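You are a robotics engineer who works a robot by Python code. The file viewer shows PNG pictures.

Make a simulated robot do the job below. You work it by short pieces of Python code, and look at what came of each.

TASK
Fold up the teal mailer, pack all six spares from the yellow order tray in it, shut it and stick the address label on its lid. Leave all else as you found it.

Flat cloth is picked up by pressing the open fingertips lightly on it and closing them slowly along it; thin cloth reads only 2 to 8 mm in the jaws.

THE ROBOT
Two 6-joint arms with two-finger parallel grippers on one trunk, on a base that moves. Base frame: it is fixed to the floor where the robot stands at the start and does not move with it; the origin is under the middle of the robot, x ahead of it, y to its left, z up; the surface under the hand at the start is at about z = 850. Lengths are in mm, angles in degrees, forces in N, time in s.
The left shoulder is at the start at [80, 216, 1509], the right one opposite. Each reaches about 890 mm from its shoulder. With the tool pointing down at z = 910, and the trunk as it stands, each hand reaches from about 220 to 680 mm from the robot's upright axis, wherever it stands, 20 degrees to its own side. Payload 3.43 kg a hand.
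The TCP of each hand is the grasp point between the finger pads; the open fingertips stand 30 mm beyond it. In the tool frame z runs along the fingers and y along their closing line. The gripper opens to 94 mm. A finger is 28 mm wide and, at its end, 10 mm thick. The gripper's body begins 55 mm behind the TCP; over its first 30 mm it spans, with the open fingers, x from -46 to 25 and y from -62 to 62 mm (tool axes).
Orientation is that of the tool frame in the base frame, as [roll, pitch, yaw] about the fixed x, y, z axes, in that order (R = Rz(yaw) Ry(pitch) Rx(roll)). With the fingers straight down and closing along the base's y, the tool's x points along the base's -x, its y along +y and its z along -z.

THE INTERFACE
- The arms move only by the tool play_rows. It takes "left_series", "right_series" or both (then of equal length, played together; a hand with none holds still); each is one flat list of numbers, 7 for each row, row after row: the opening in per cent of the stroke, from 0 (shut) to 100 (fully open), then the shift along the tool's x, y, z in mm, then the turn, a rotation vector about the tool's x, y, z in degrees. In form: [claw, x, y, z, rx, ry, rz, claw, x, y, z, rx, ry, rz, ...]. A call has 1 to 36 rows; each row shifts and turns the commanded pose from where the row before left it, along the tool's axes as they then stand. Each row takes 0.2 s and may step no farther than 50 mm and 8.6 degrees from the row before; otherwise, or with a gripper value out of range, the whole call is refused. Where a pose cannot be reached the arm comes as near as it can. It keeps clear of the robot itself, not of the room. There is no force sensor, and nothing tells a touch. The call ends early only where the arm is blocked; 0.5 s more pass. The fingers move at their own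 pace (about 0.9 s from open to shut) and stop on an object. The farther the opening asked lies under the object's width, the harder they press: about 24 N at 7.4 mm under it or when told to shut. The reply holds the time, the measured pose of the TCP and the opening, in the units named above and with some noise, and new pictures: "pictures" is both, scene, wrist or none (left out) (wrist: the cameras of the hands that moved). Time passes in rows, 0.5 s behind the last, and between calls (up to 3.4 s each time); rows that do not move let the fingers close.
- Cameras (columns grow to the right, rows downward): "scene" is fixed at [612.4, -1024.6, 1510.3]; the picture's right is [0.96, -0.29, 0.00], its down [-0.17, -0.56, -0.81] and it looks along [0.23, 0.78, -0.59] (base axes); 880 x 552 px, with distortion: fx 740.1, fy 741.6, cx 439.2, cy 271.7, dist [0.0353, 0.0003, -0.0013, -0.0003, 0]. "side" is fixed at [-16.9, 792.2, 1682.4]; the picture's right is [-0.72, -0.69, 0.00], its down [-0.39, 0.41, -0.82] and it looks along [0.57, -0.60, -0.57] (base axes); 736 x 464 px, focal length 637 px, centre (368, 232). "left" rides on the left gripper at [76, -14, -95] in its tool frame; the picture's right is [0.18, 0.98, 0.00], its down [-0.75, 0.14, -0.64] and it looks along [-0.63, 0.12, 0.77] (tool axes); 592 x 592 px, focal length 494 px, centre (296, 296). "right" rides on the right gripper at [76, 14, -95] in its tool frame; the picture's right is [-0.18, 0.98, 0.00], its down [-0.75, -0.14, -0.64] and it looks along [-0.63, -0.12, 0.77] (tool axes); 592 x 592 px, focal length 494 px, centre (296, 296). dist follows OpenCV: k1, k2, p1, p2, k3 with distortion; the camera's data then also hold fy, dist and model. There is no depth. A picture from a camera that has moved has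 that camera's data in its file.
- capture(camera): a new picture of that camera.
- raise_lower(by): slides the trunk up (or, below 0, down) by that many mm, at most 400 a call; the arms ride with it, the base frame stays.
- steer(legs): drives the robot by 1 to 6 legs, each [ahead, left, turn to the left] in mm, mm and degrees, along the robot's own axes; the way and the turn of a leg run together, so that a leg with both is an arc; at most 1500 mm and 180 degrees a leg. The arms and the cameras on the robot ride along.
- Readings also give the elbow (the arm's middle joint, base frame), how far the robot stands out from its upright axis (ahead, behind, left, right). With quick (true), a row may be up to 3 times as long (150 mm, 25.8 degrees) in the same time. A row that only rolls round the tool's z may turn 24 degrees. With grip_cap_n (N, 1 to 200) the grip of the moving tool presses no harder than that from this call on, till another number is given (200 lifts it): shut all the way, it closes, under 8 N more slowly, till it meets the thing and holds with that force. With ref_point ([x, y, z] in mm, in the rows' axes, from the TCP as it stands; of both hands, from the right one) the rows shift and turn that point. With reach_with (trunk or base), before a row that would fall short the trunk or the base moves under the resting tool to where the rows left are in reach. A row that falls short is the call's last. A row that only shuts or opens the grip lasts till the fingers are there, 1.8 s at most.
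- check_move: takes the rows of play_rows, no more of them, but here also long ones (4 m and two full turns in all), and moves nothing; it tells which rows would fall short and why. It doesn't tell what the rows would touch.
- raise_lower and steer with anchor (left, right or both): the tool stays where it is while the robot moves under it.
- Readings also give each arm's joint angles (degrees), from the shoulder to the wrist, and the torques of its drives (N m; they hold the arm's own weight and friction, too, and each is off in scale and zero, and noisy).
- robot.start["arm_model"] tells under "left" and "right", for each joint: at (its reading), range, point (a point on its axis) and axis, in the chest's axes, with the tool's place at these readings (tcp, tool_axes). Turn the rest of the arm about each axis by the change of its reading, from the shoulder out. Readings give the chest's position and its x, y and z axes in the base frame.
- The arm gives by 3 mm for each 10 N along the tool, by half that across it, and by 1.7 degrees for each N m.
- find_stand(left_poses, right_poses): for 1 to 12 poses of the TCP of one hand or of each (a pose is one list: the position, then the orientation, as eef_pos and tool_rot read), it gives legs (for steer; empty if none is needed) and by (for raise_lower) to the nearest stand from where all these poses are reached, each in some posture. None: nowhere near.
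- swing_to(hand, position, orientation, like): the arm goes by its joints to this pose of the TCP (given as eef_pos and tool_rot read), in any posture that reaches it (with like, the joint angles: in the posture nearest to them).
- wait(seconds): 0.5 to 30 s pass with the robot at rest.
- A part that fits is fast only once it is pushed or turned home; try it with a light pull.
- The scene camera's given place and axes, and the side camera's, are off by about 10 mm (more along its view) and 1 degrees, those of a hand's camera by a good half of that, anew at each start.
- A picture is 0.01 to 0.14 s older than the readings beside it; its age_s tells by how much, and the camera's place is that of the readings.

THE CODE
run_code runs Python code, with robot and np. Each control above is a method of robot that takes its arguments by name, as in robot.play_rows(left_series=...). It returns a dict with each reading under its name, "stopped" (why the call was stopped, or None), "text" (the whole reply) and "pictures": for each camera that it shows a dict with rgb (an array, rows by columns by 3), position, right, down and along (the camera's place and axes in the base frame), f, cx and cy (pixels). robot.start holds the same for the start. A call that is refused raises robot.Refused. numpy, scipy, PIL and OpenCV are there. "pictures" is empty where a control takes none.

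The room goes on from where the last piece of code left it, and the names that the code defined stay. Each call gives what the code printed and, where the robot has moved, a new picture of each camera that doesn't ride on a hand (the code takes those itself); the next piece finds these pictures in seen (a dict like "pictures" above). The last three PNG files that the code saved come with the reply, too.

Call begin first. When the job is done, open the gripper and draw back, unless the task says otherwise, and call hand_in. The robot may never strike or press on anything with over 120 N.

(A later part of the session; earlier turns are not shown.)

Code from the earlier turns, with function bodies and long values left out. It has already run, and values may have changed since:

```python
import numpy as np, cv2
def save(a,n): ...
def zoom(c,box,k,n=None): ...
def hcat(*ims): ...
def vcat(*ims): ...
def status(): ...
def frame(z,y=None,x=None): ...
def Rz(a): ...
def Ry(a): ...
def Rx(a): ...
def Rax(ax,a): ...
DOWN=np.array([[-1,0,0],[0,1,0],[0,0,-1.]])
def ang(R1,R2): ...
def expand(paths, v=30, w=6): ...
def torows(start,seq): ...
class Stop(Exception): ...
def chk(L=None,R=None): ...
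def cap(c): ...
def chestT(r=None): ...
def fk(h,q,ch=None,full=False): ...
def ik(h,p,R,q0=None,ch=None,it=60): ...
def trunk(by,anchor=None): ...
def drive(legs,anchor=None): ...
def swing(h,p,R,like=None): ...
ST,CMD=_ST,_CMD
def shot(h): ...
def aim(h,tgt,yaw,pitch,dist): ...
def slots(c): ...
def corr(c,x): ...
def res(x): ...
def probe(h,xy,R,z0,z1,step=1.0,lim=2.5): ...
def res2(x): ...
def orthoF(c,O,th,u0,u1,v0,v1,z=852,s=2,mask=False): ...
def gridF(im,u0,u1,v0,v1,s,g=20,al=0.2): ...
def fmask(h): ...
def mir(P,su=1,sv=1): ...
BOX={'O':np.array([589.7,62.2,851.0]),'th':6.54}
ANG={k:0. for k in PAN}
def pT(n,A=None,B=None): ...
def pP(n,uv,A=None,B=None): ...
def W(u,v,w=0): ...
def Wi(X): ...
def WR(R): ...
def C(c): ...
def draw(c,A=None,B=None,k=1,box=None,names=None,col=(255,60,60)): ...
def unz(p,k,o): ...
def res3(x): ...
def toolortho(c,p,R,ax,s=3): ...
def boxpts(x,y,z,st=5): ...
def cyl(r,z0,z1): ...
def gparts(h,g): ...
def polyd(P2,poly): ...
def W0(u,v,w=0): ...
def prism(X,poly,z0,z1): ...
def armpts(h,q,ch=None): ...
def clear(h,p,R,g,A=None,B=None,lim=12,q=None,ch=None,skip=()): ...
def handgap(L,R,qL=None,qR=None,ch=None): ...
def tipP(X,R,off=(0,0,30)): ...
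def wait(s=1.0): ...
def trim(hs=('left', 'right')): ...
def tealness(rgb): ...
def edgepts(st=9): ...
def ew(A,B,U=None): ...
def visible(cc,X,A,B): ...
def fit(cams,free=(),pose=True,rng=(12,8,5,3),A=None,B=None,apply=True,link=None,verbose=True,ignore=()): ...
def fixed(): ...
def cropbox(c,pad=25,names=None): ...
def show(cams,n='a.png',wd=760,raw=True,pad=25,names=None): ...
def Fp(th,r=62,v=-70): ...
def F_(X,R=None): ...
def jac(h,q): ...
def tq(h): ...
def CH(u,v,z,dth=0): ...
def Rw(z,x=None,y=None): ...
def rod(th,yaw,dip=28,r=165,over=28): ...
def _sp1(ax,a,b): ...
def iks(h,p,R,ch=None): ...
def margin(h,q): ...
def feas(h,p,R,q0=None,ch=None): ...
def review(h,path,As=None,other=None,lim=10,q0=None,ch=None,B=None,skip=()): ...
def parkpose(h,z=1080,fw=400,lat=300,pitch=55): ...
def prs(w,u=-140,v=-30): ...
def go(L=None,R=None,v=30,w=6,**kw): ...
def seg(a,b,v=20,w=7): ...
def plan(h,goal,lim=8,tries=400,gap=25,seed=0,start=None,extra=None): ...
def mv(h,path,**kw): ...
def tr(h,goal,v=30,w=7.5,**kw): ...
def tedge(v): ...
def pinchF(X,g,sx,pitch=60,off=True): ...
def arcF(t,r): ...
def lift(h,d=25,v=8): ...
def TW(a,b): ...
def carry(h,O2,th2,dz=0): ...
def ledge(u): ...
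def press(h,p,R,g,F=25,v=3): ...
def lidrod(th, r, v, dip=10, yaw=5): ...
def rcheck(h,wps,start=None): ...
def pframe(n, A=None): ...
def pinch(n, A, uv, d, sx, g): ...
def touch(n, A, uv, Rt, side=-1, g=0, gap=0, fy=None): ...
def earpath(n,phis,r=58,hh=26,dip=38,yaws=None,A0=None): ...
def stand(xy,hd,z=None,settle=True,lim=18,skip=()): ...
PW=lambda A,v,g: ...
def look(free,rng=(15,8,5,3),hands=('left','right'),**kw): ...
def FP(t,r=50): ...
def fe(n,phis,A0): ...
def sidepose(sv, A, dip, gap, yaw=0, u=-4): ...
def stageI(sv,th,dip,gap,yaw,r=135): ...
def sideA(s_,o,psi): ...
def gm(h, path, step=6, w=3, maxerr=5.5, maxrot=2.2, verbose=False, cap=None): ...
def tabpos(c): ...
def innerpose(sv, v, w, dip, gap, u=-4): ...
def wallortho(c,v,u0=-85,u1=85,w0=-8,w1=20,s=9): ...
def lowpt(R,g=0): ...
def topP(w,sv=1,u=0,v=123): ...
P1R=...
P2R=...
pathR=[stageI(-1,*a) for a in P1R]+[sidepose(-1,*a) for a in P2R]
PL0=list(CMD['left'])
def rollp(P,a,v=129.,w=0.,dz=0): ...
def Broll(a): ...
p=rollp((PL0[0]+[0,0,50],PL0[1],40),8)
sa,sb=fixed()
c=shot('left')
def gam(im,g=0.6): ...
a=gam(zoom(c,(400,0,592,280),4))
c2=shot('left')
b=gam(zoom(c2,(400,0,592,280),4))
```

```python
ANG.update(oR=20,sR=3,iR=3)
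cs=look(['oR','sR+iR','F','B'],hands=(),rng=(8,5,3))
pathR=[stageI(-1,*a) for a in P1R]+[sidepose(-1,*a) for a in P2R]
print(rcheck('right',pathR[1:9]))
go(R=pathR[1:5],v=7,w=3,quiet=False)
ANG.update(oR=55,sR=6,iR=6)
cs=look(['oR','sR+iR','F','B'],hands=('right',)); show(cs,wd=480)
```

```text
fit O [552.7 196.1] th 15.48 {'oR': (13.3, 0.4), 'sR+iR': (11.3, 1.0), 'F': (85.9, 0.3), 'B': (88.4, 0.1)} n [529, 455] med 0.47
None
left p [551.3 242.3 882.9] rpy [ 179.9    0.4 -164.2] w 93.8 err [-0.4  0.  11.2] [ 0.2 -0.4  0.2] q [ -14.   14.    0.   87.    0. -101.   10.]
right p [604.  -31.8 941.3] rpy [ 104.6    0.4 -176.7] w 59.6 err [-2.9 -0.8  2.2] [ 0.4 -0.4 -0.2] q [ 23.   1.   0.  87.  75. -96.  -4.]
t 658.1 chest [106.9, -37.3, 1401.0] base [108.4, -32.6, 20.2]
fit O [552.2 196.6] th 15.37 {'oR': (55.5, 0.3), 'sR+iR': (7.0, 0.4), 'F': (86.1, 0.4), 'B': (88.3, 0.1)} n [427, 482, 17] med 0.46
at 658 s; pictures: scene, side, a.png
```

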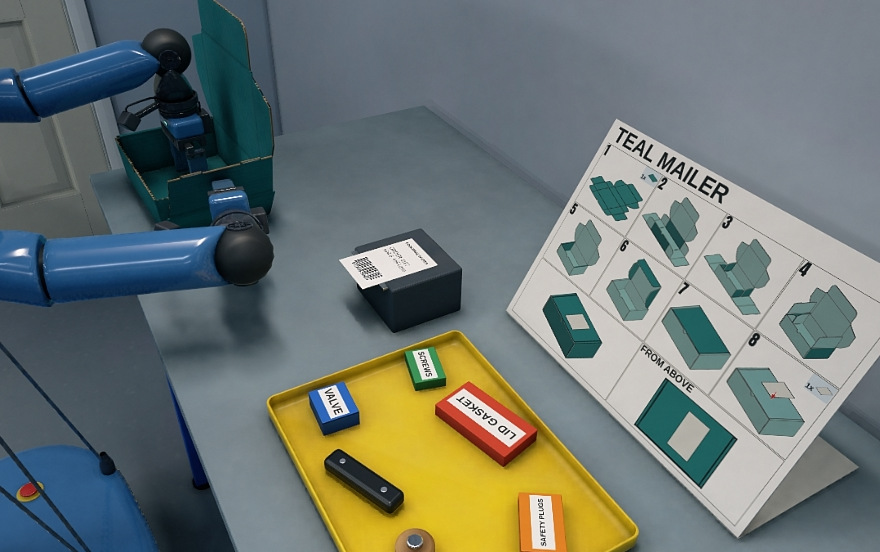

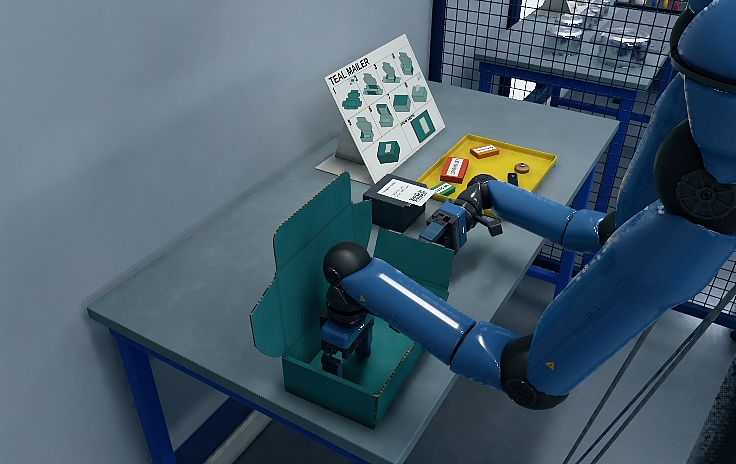

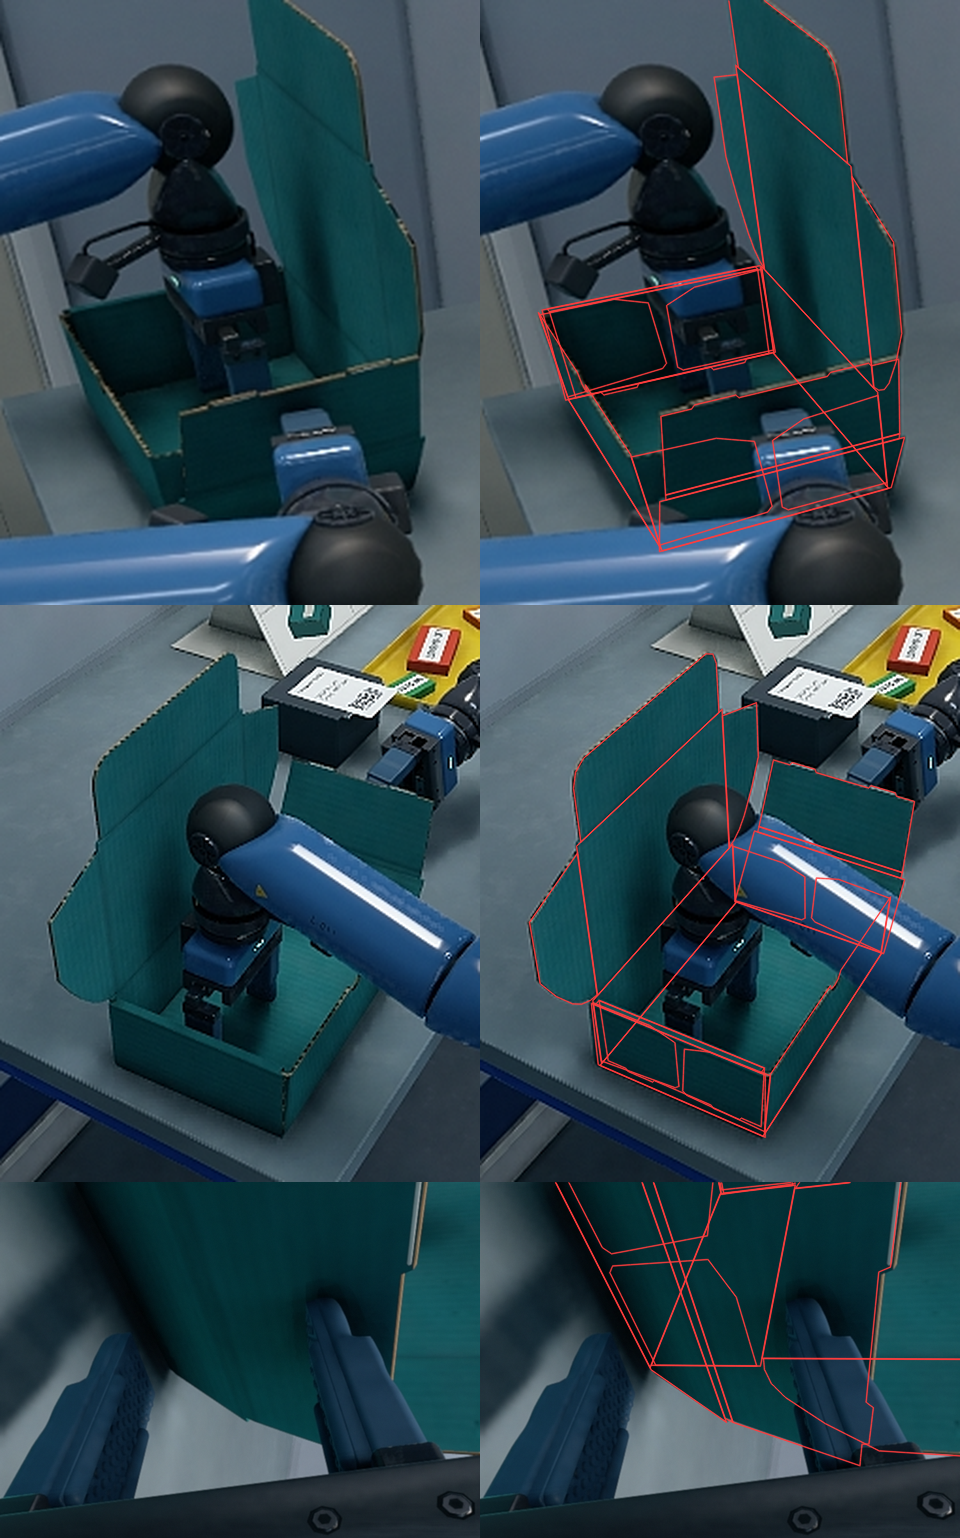

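```python
pathR=[stageI(-1,*a) for a in P1R]+[sidepose(-1,*a) for a in P2R]
go(R=pathR[5:9],v=6,w=4,quiet=False)
ANG.update(oR=89,sR=11,iR=11)
cs=look(['oR','sR+iR','F','B'],hands=('right','left')); show(cs[1:],wd=560)
```

```text
left p [551.3 242.3 882.9] rpy [ 179.9    0.4 -164.2] w 93.8 err [-0.4  0.  11.2] [ 0.2 -0.4  0.2] q [ -14.   14.    0.   87.    0. -101.   10.]
right p [586.4  49.6 953.9] rpy [ 108.     0.1 -164.8] w 59.5 err [-1.5 -2.   2.1] [ 0.  -0.1 -0.2] q [  9.   5.   0.  87.  72. -95.   0.]
t 661.8 chest [106.9, -37.3, 1400.9] base [108.4, -32.6, 20.2]
fit O [553.4 197.8] th 15.52 {'oR': (89.8, 0.6), 'sR+iR': (10.0, 0.4), 'F': (85.4, 0.3), 'B': (88.5, 0.1)} n [290, 433, 23, 32] med 0.51
at 662 s; pictures: scene, side, a.png
```

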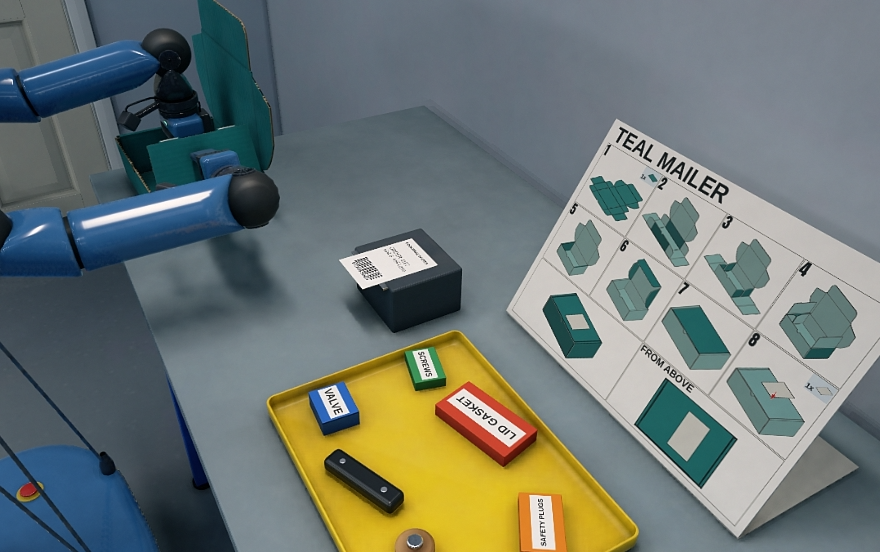

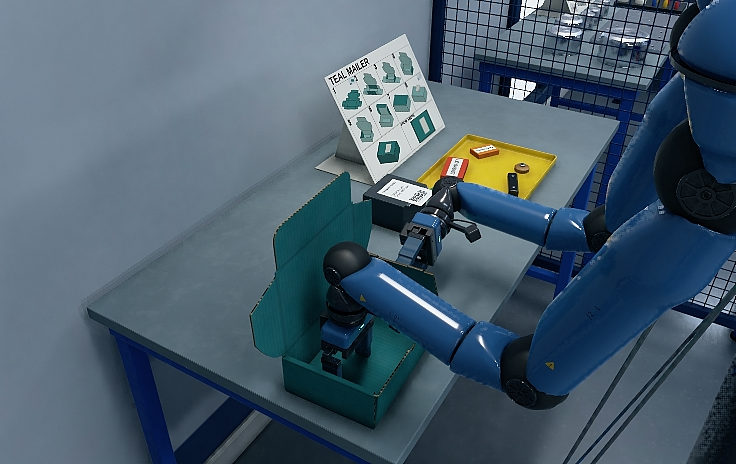

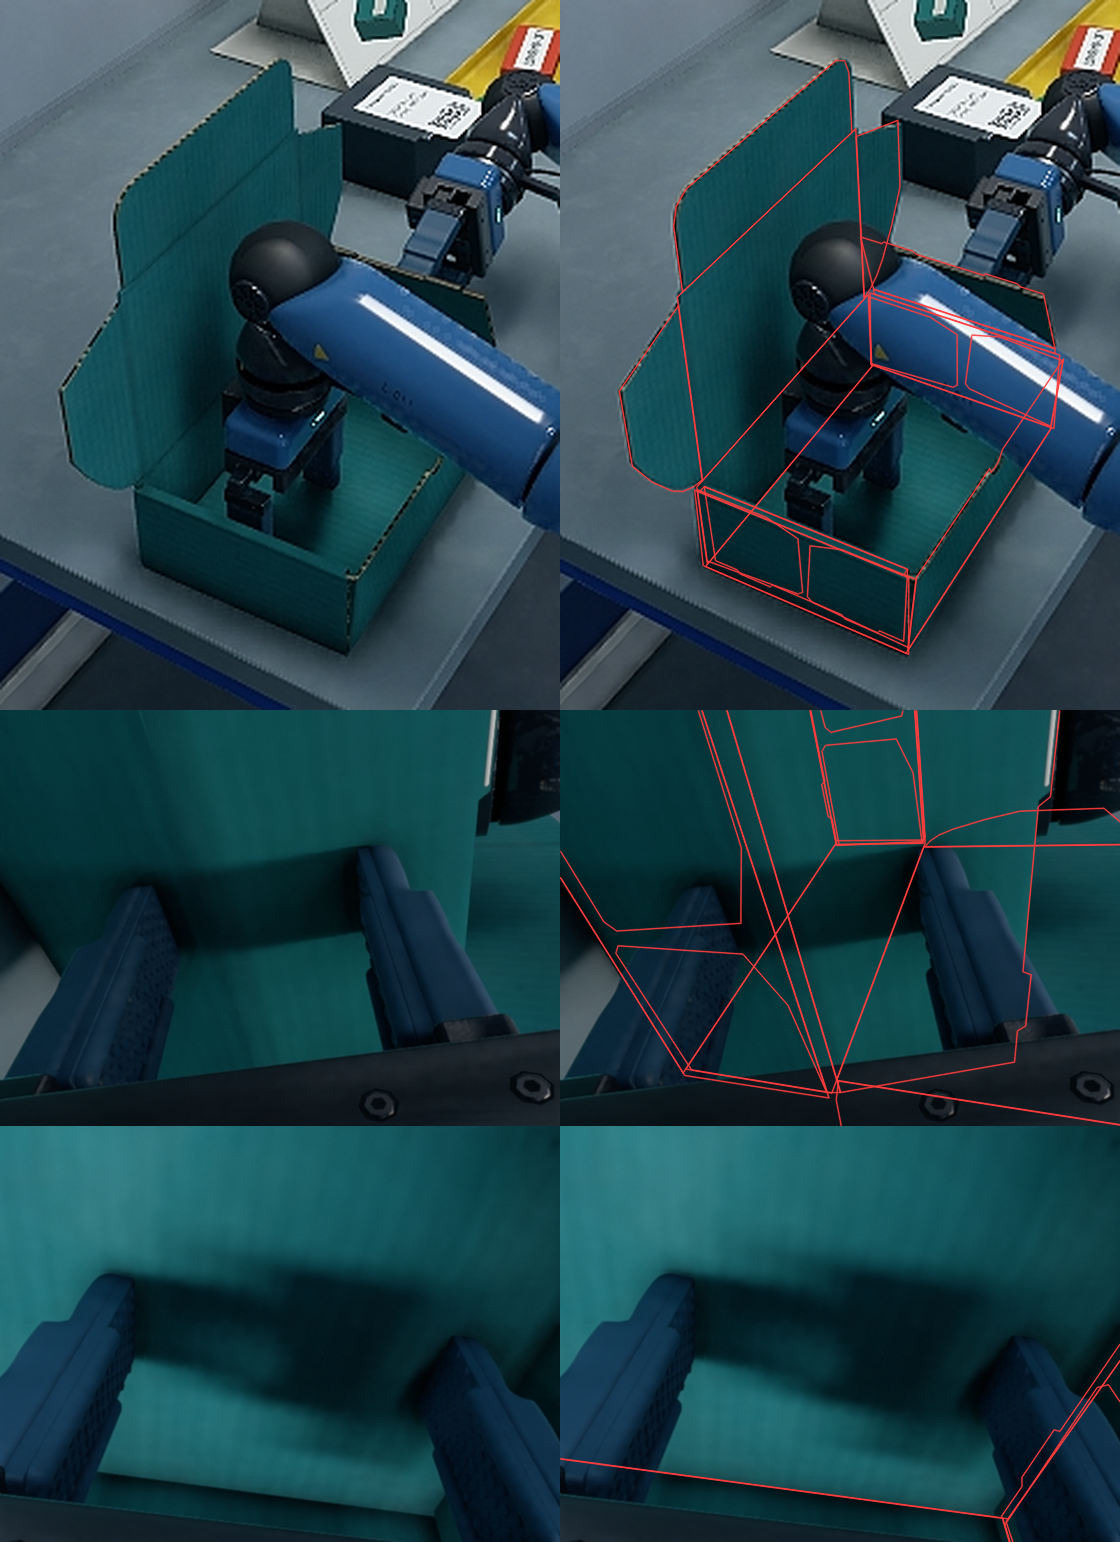

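```python
pathR=[stageI(-1,*a) for a in P1R]+[sidepose(-1,*a) for a in P2R]
print(rcheck('right',pathR[9:]))
go(R=pathR[9:13],v=6,w=3,quiet=False)
ANG.update(oR=89,sR=52,iR=52)
cs=look(['oR','sR+iR','F','B'],hands=('right',)); show(cs,wd=560)
```

```text
None
left p [551.3 242.3 882.9] rpy [ 179.9    0.4 -164.2] w 93.8 err [-0.4  0.  11.2] [ 0.2 -0.4  0.2] q [ -14.   14.    0.   87.    0. -101.   10.]
right p [578.3  87.4 948. ] rpy [ 164.7    0.1 -164.6] w 52.9 err [-1.3 -0.8  2.3] [ 0.3 -0.  -0.1] q [ -16.   12.    0.  102.   15. -107.   26.]
t 666.3 chest [106.8, -36.9, 1400.9] base [108.4, -32.6, 20.3]
fit O [552.9 196. ] th 15.24 {'oR': (89.8, 0.2), 'sR+iR': (48.8, 0.3), 'F': (85.9, 0.4), 'B': (88.2, 0.1)} n [402, 417, 56] med 0.50
at 666 s; pictures: scene, side, a.png
```

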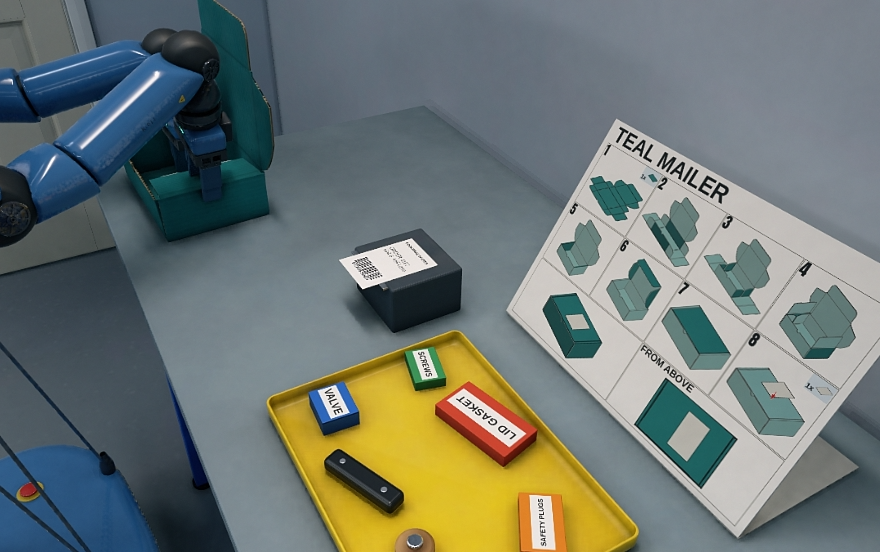

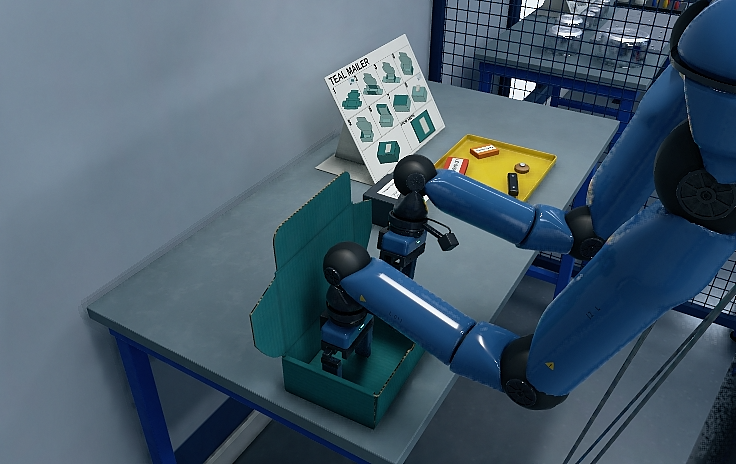

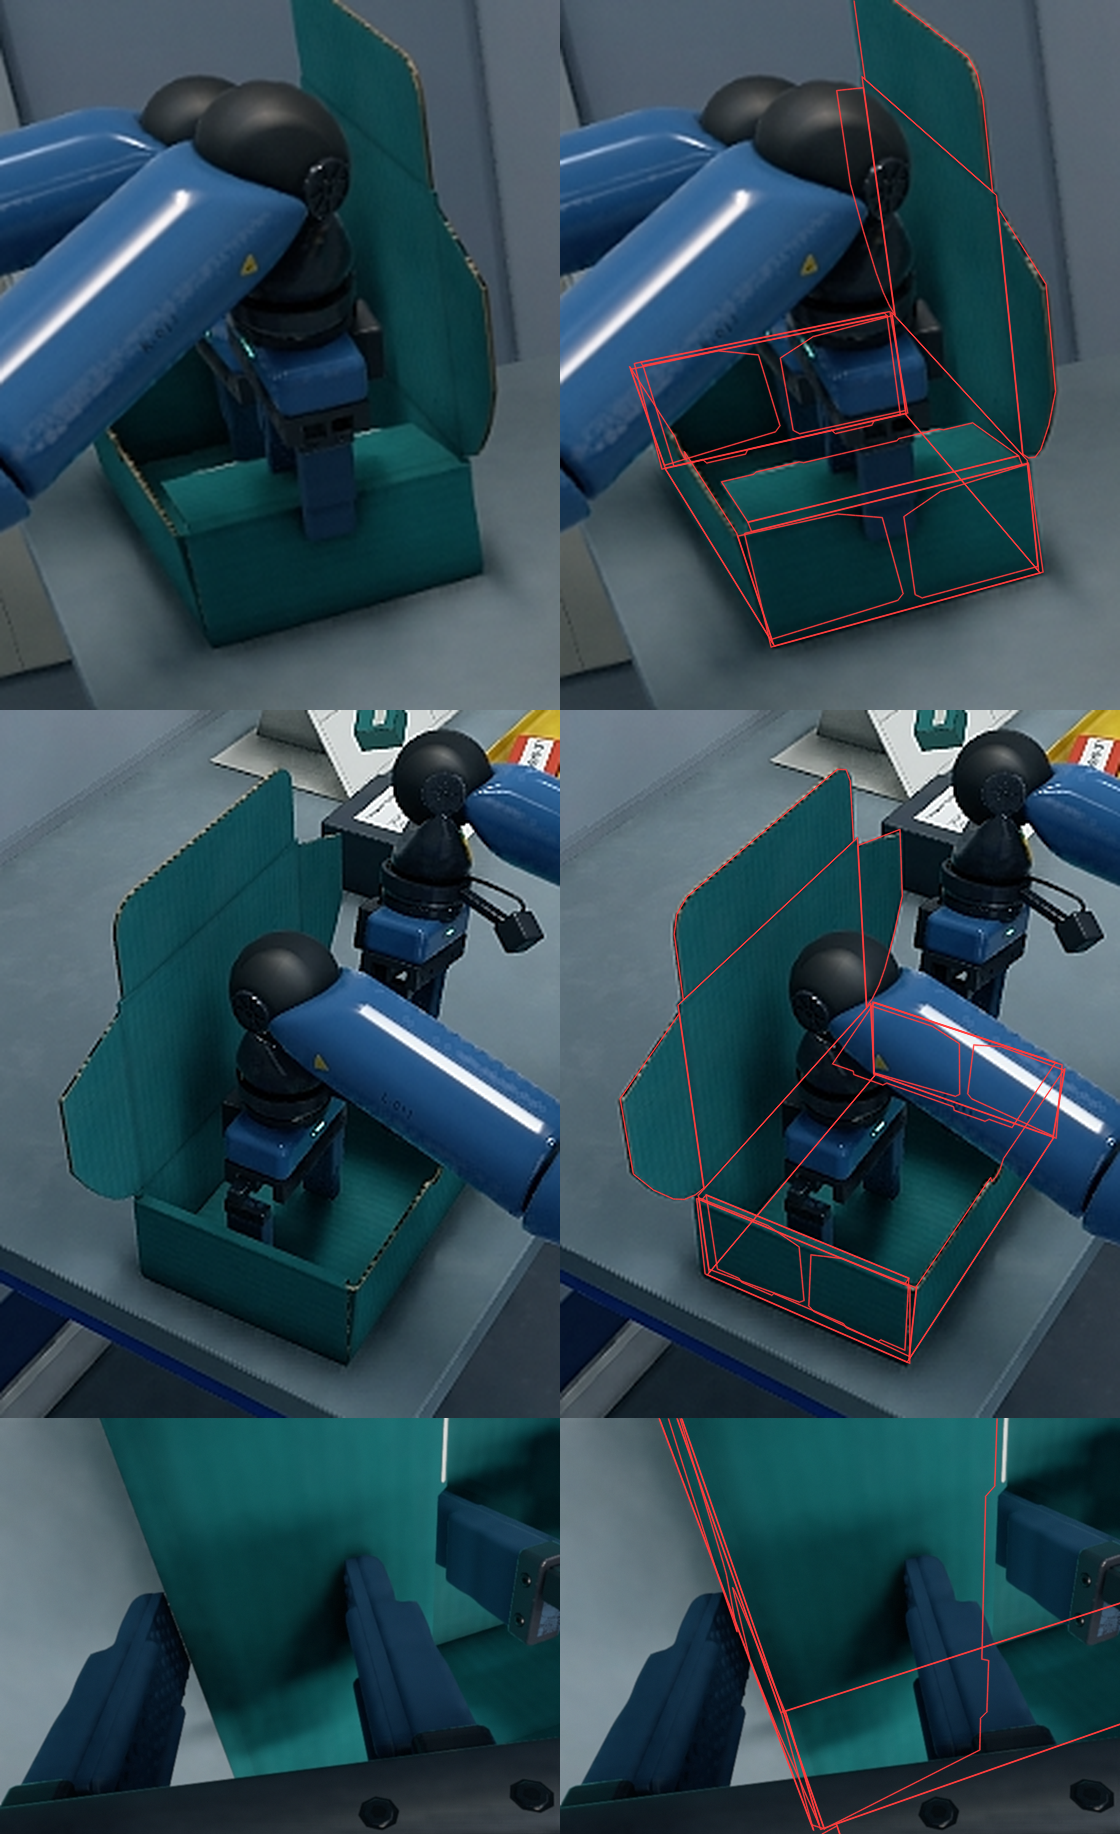

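```python
CMD['right'][0]=CMD['right'][0]+np.array([-1.2,0,1.8])
pp=[sidepose(-1,*a) for a in [((130.5,54),78,49),((130.5,48),80,43),((130.5,40),80,38),((130.5,30),81,33),((130.5,22),82,28)]]
ok=gm('right',pp,verbose=True)
c1=shot('right'); sa,sb=fixed()
save(hcat(zoom(c1,(0,0,592,440),1.3),zoom(sa,(100,90,300,260),3.5)),'a.png')
```

```text
0 [  -3.9 -112.    92.2] e [-0.1 -0.3 -0.8] 0.4 w 63.9
1 [  -3.8 -112.7   89.3] e [0.2 0.1 0.9] 0.4 w 49.3
2 [  -4.5 -114.1   84.9] e [-0.5 -0.4  0. ] 0.3 w 43.3
3 [  -4.2 -114.6   82.7] e [-0.2 -0.   1.4] 0.5 w 43.5
4 [  -3.3 -119.6   77.3] e [ 0.7 -3.8  0.2] 0.5 w 31.2
5 [  -4.6 -117.8   72.3] e [-0.6 -0.8 -0.5] 0.5 w 42.3
6 [  -3.9 -117.2   67.3] e [ 0.1  0.7 -0.2] 0.1 w 32.5
7 [  -2.9 -119.5   62.2] e [ 1.1 -0.6 -0. ] 0.3 w 32.5
8 [  -3.7 -120.    58.5] e [ 0.3 -0.1  0.6] 0.3 w 29.1
9 [  -4.6 -121.    54.1] e [-0.6 -0.2  0.4] 0.4 w 29.1
at 676 s; pictures: scene, side, a.png
```

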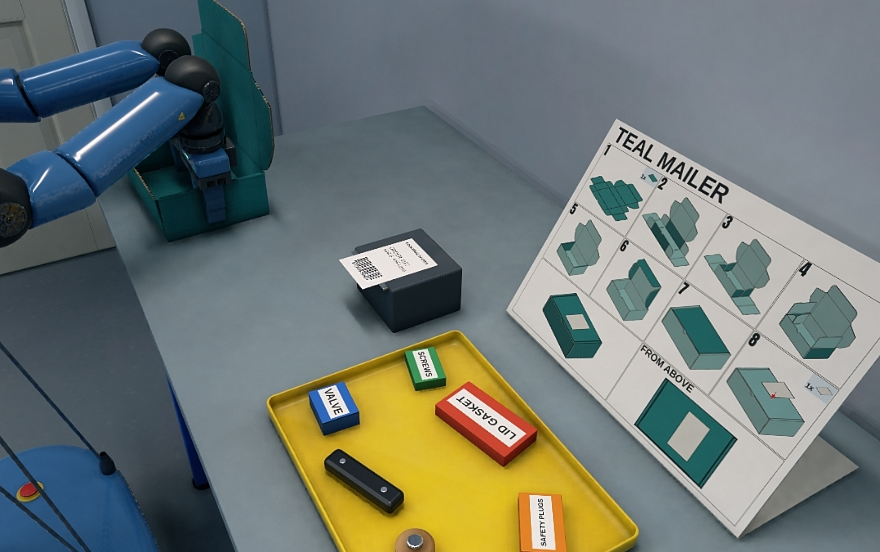

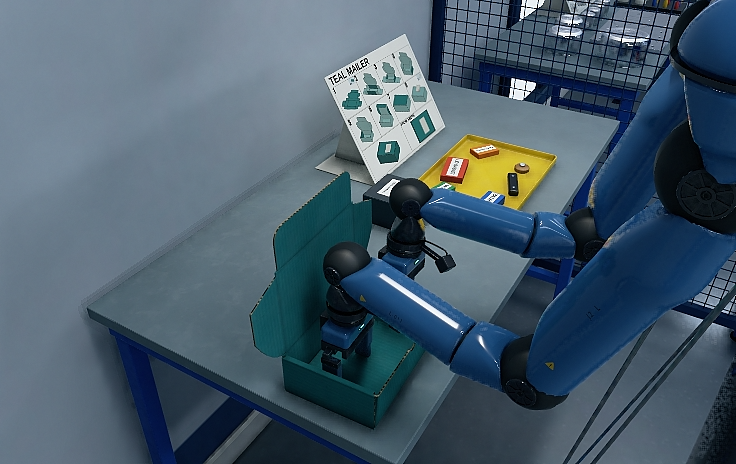

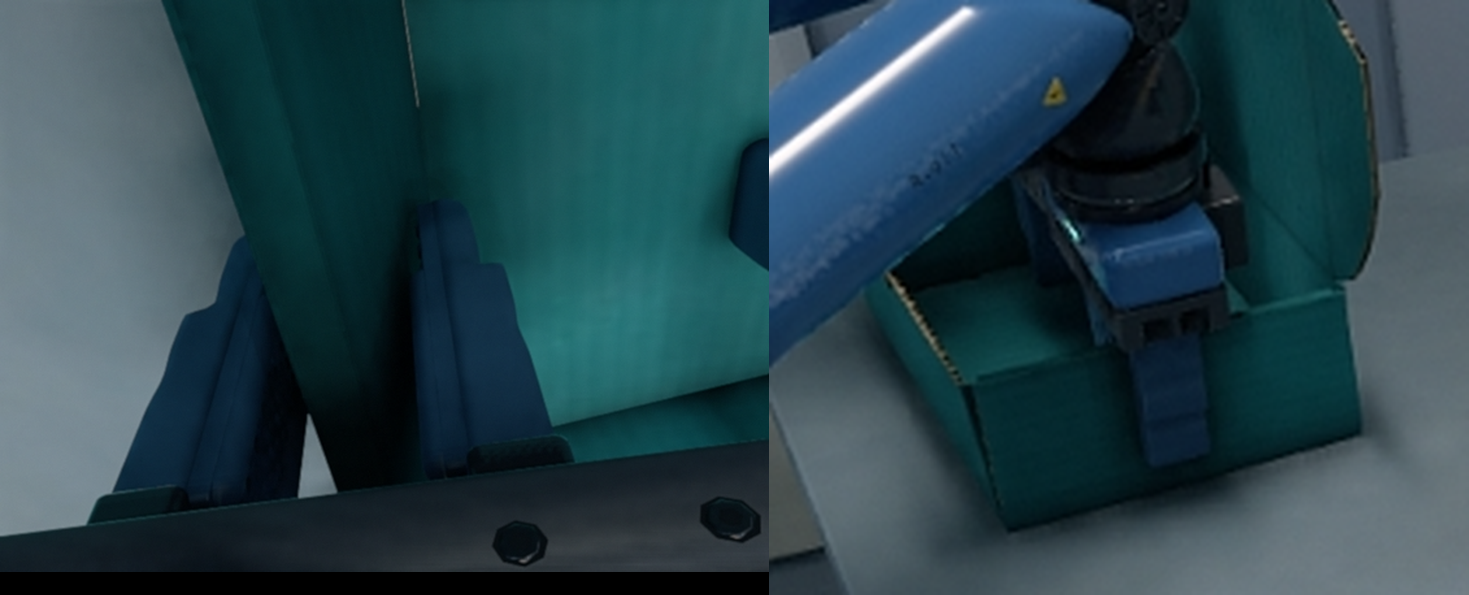

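```python
p=sidepose(-1,(131,21),85,35); go(R=[p,p,p],v=4)
ok=gm('right',[sidepose(-1,(131,8),86,35)],verbose=True)
ims=[shot('right')['rgb'][:440]]
for a in [((130.5,8),87,27),((130.5,9),88,22),((130,10.5),89,17)]:
    p=sidepose(-1,*a); ok=ok and gm('right',[p,p],verbose=True); c=shot('right'); print(tabpos(c)); ims.append(c['rgb'][:440])
    if not ok: break
save(vcat(hcat(*ims[:2]),hcat(*ims[-2:])),'a.png')
```

```text
0 [  -2.1 -117.2   47.1] e [ 1.9 -1.2 -0.9] 0.4 w 34.9
1 [  -2.5 -116.8   42.1] e [ 1.5 -1.  -1.5] 0.3 w 34.9
2 [  -2.5 -115.8   38.3] e [ 1.5 -0.2 -0.8] 0.0 w 34.9
0 [  -2.  -117.4   38.2] e [ 2.   1.2 -0.5] 1.0 w 30.0
1 [  -2.  -117.4   38.2] e [ 2.   1.2 -0.5] 1.0 w 29.9
[(np.float64(-54.0), np.float64(-32.0), np.float64(-98.1), 217)]
0 [  -1.2 -119.3   40.4] e [2.8 1.3 1. ] 1.7 w 25.7
1 [  -1.2 -119.3   40.5] e [2.8 1.3 1.1] 1.4 w 25.8
[(np.float64(-50.0), np.float64(-30.0), np.float64(-101.1), 182), (np.float64(137.0), np.float64(142.0), np.float64(-107.0), 37)]
0 [  -0.6 -120.9   40.7] e [3.4 1.1 0.1] 1.0 w 21.1
1 [  -0.7 -121.1   40.7] e [3.3 0.9 0.1] 1.0 w 21.4
[]
at 684 s; pictures: scene, side, a.png
```

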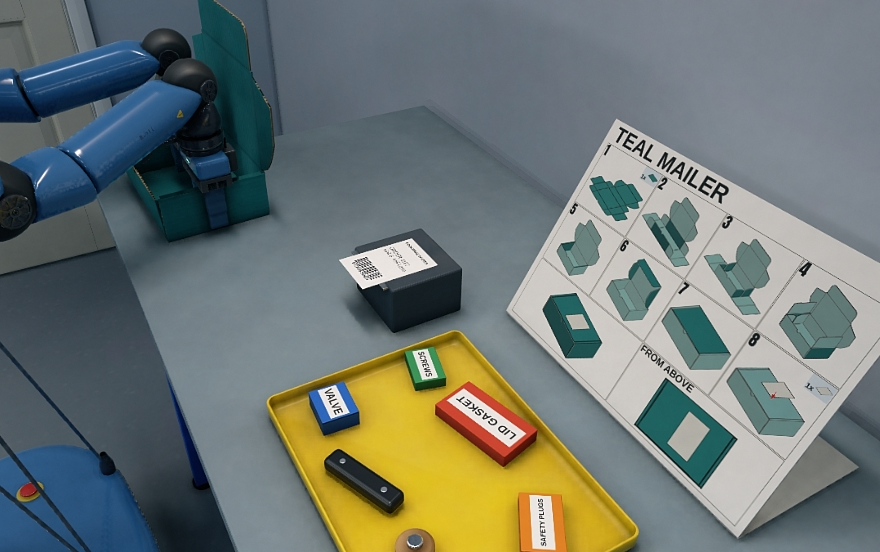

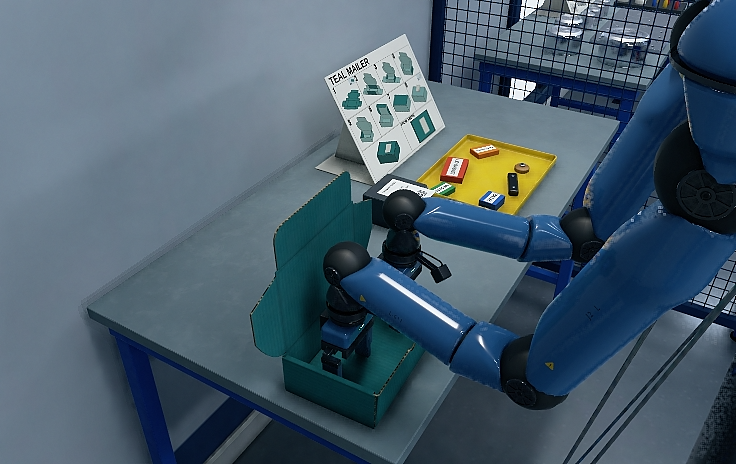

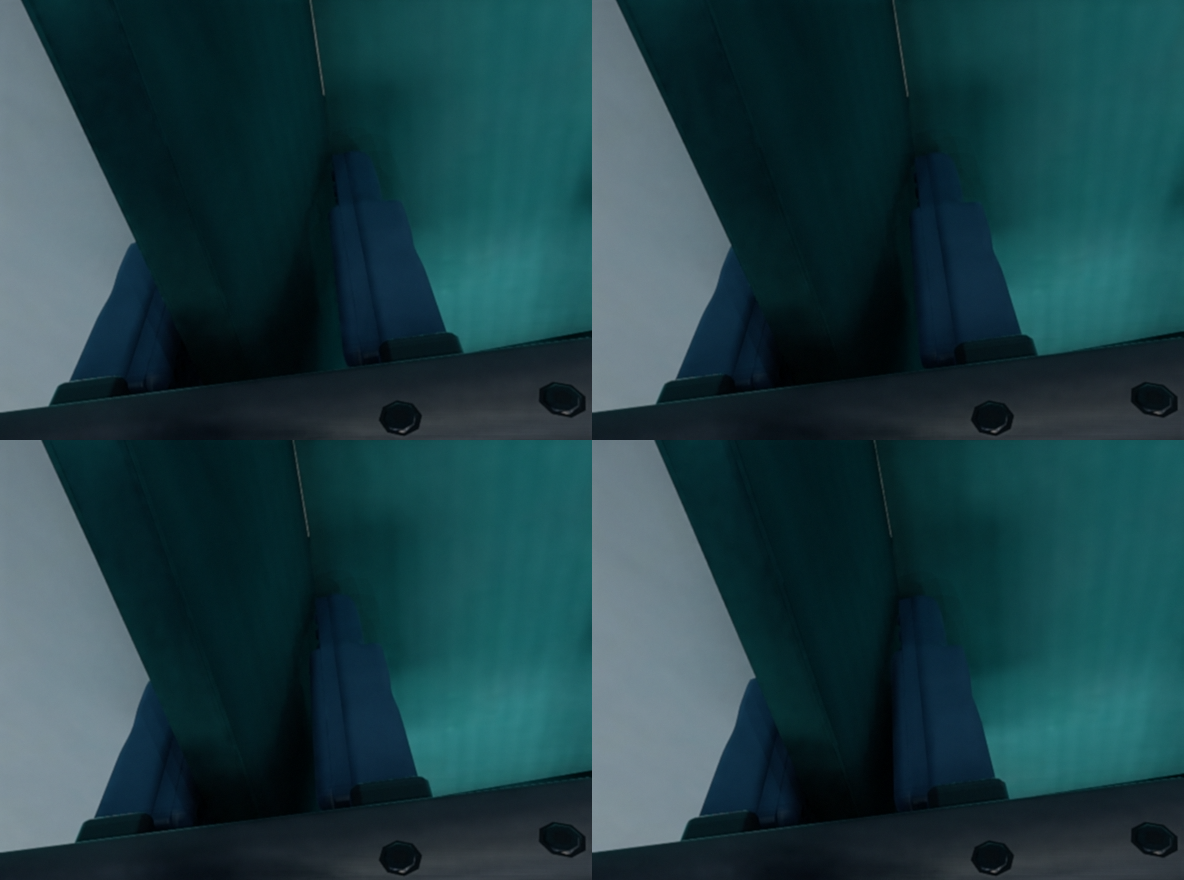

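```python
ims=[]
p=sidepose(-1,(130,12),90,12); ok=gm('right',[p,p],verbose=True); c=shot('right'); print(tabpos(c)); ims.append(c['rgb'][:440])
p=innerpose(-1,113,9,91,24); ok=ok and gm('right',[p,p],verbose=True)
for a in [(116,8,96,24),(118,8,97,20),(120,8,97,15)]:
    if not ok: break
    p=innerpose(-1,*a); ok=gm('right',[p,p],verbose=True,maxrot=3); c=shot('right'); print(tabpos(c)); ims.append(c['rgb'][:440])
save(gam(vcat(hcat(*ims[:2]),hcat(*ims[-2:])),.7),'a.png')
```

```text
0 [  -3.1 -123.1   41.5] e [ 0.9  0.9 -0.5] 1.1 w 17.5
1 [  -3.1 -123.2   41.5] e [ 0.9  0.8 -0.5] 1.0 w 17.4
[(np.float64(139.0), np.float64(143.0), np.float64(-113.7), 42)]
0 [  -2.8 -124.9   36.5] e [ 1.2 -0.4 -2.7] 0.2 w 24.2
1 [  -2.8 -124.9   36.6] e [ 1.2 -0.4 -2.6] 0.2 w 24.2
0 [  -2.4 -123.6   38. ] e [ 1.6  1.  -1.1] 0.5 w 24.5
1 [  -4.1 -123.7   38.2] e [-0.1  1.1 -0.9] 0.6 w 25.7
2 [  -4.1 -123.7   38.2] e [-0.1  1.1 -0.9] 0.6 w 25.6
[]
0 [  -4.  -124.6   39.4] e [-0.  -0.4  0.4] 0.9 w 21.3
1 [  -4.  -124.7   39.3] e [ 0.  -0.4  0.3] 1.0 w 21.8
[]
0 [  -2.4 -126.    38.8] e [ 1.6 -2.3  0.1] 1.5 w 17.0
1 [  -2.4 -126.1   38.7] e [ 1.6 -2.3  0. ] 1.0 w 17.7
[]
at 691 s; pictures: scene, side, a.png
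```

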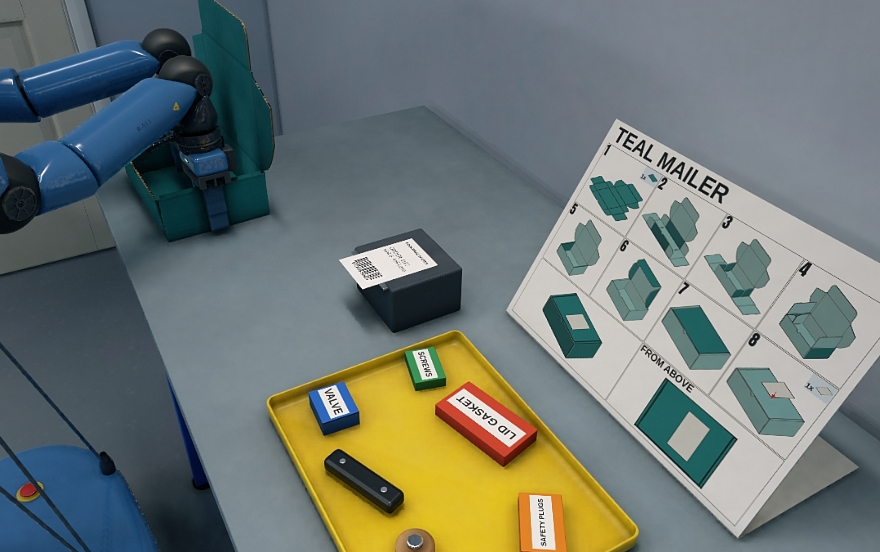

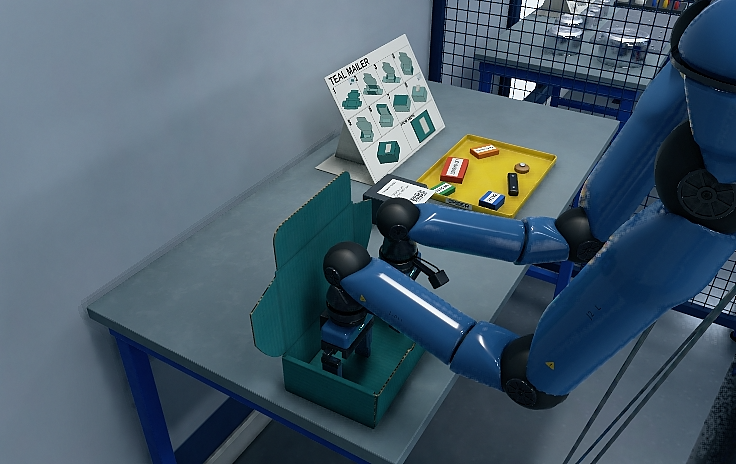

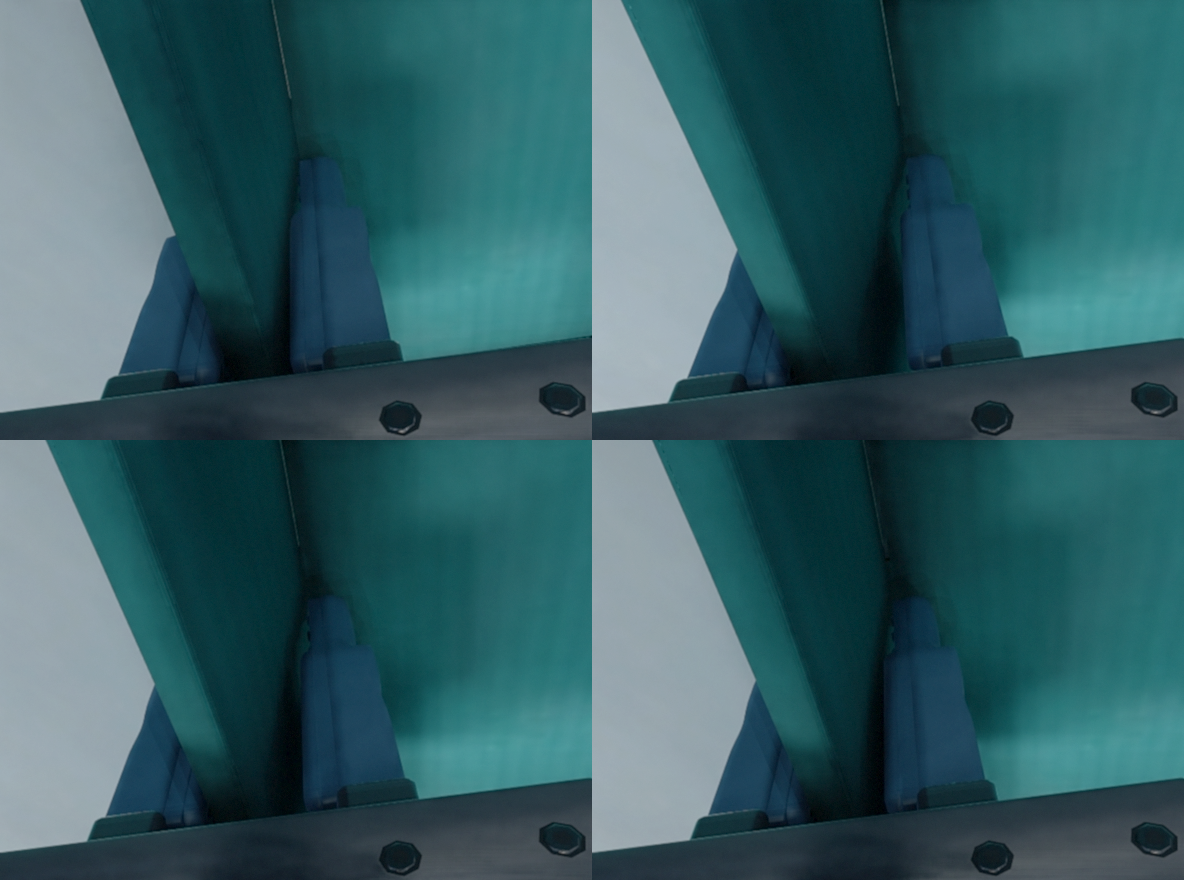

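```python
ims=[]
for a in [(121.5,7.5,97,10),(122,6,96,6)]:
    p=innerpose(-1,*a); ok=gm('right',[p,p],verbose=True,maxrot=3); c=shot('right'); ims.append(zoom(c,(160,0,440,280),2))
    if not ok: break
p=sidepose(-1,(139,9),90,28); gm('right',[p,p],verbose=True); c=shot('right'); ims.append(zoom(c,(160,0,440,280),2))
save(gam(hcat(*ims)),'a.png')
```

```text
0 [  -2.4 -126.    38.6] e [ 1.6 -3.2  0.7] 2.1 w 16.2
1 [  -2.4 -126.    38.6] e [ 1.6 -3.2  0.7] 2.1 w 16.2
0 [  -2.3 -125.8   38.5] e [ 1.7 -4.   2.4] 1.5 w 15.9
1 [  -2.3 -125.8   38.5] e [ 1.7 -4.   2.4] 1.5 w 15.9
0 [  -1.7 -123.6   35.1] e [ 2.3 -0.2 -2.5] 0.2 w 27.9
1 [  -2.9 -125.9   38. ] e [ 1.1 -0.9 -1. ] 0.3 w 27.9
2 [  -2.9 -125.6   38. ] e [ 1.1 -0.6 -1. ] 0.3 w 27.9
at 695 s; pictures: scene, side, a.png
```

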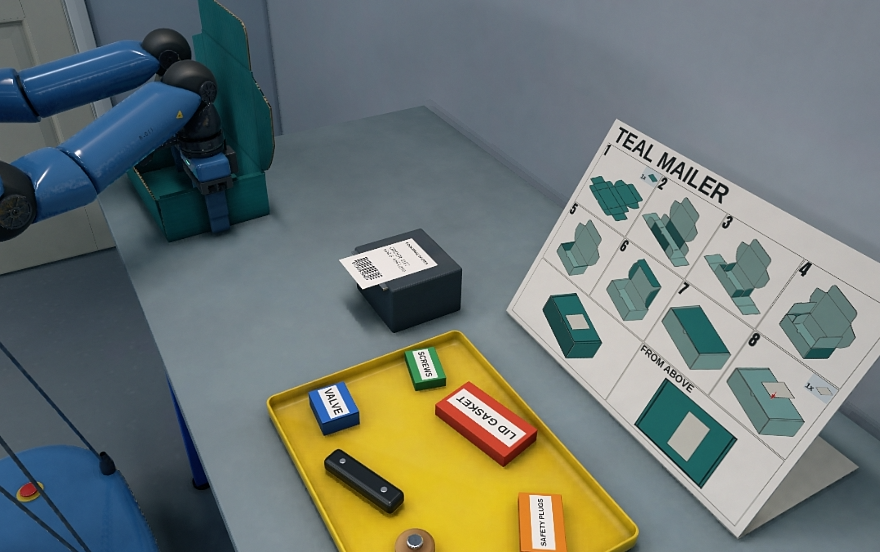

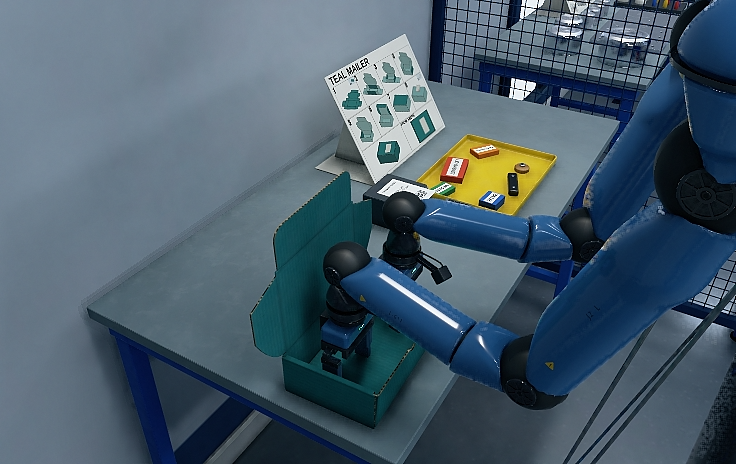

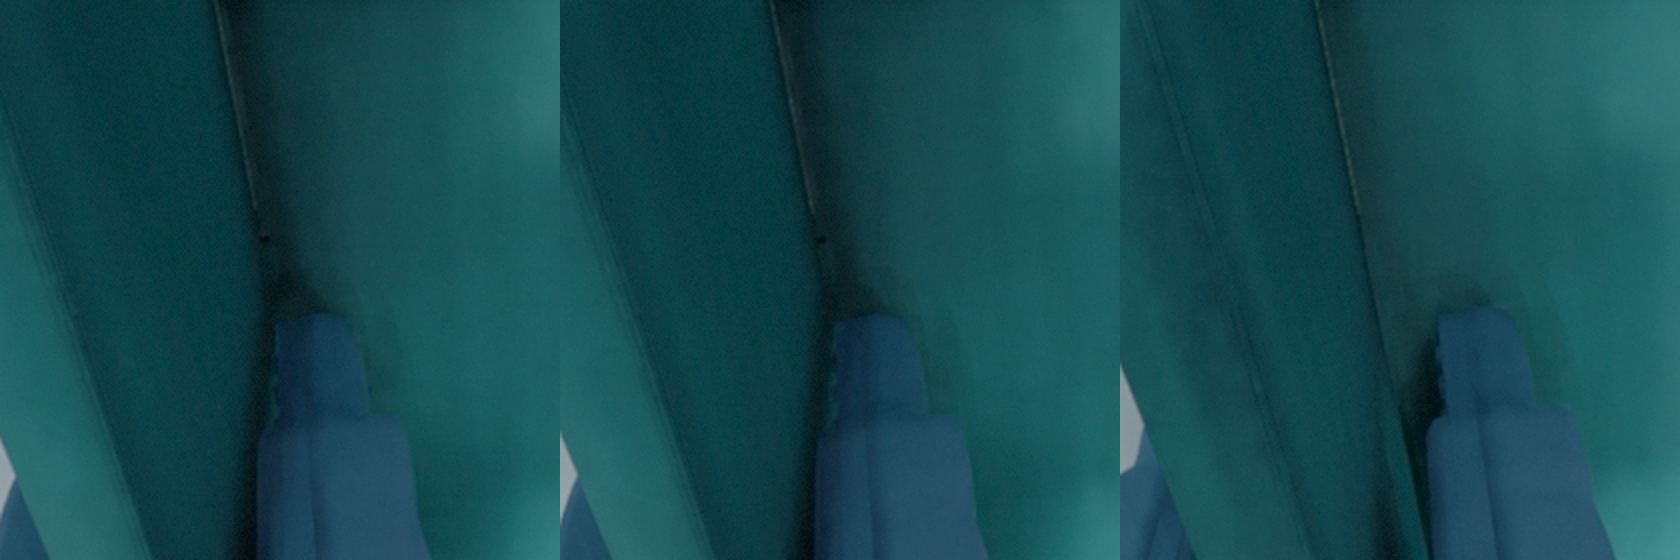

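```python
p=sidepose(-1,(150,10),90,52); gm('right',[p,p])
ANG.update(oR=89.5,sR=90,iR=90,eFR=90,eBR=90,eFL=90,eBL=90)
ok=gm('right',[(W(-4,-125,85),WR(Ry(-4)@DOWN),55),(W(-5,-128,122),WR(Ry(-12)@DOWN),55)],step=15)
lift('left',14,v=4); go(L=[(W(5,48,90),WR(Ry(-8)@DOWN))],v=15)
go(R=[(W(-60,-230,160),WR(Ry(-25)@DOWN),100)])
RvL=Rw((0.2,-0.3,-0.93),x=(0,1,0))
tr('left',(W(-5,-40,85),RvL,100)); go(L=[(None,None)])
cs=look(['oR','F','B'],hands=('left',),rng=(8,5,3))
save(vcat(wallortho(cs[2],-119.5),zoom(cs[2],(0,0,592,400),2)),'a.png')
```

```text
fit O [553.  196.9] th 15.68 {'oR': (87.7, 0.3), 'F': (85.7, 0.3), 'B': (88.3, 0.1)} n [468, 496, 124] med 0.47
at 709 s; pictures: scene, side, a.png
```

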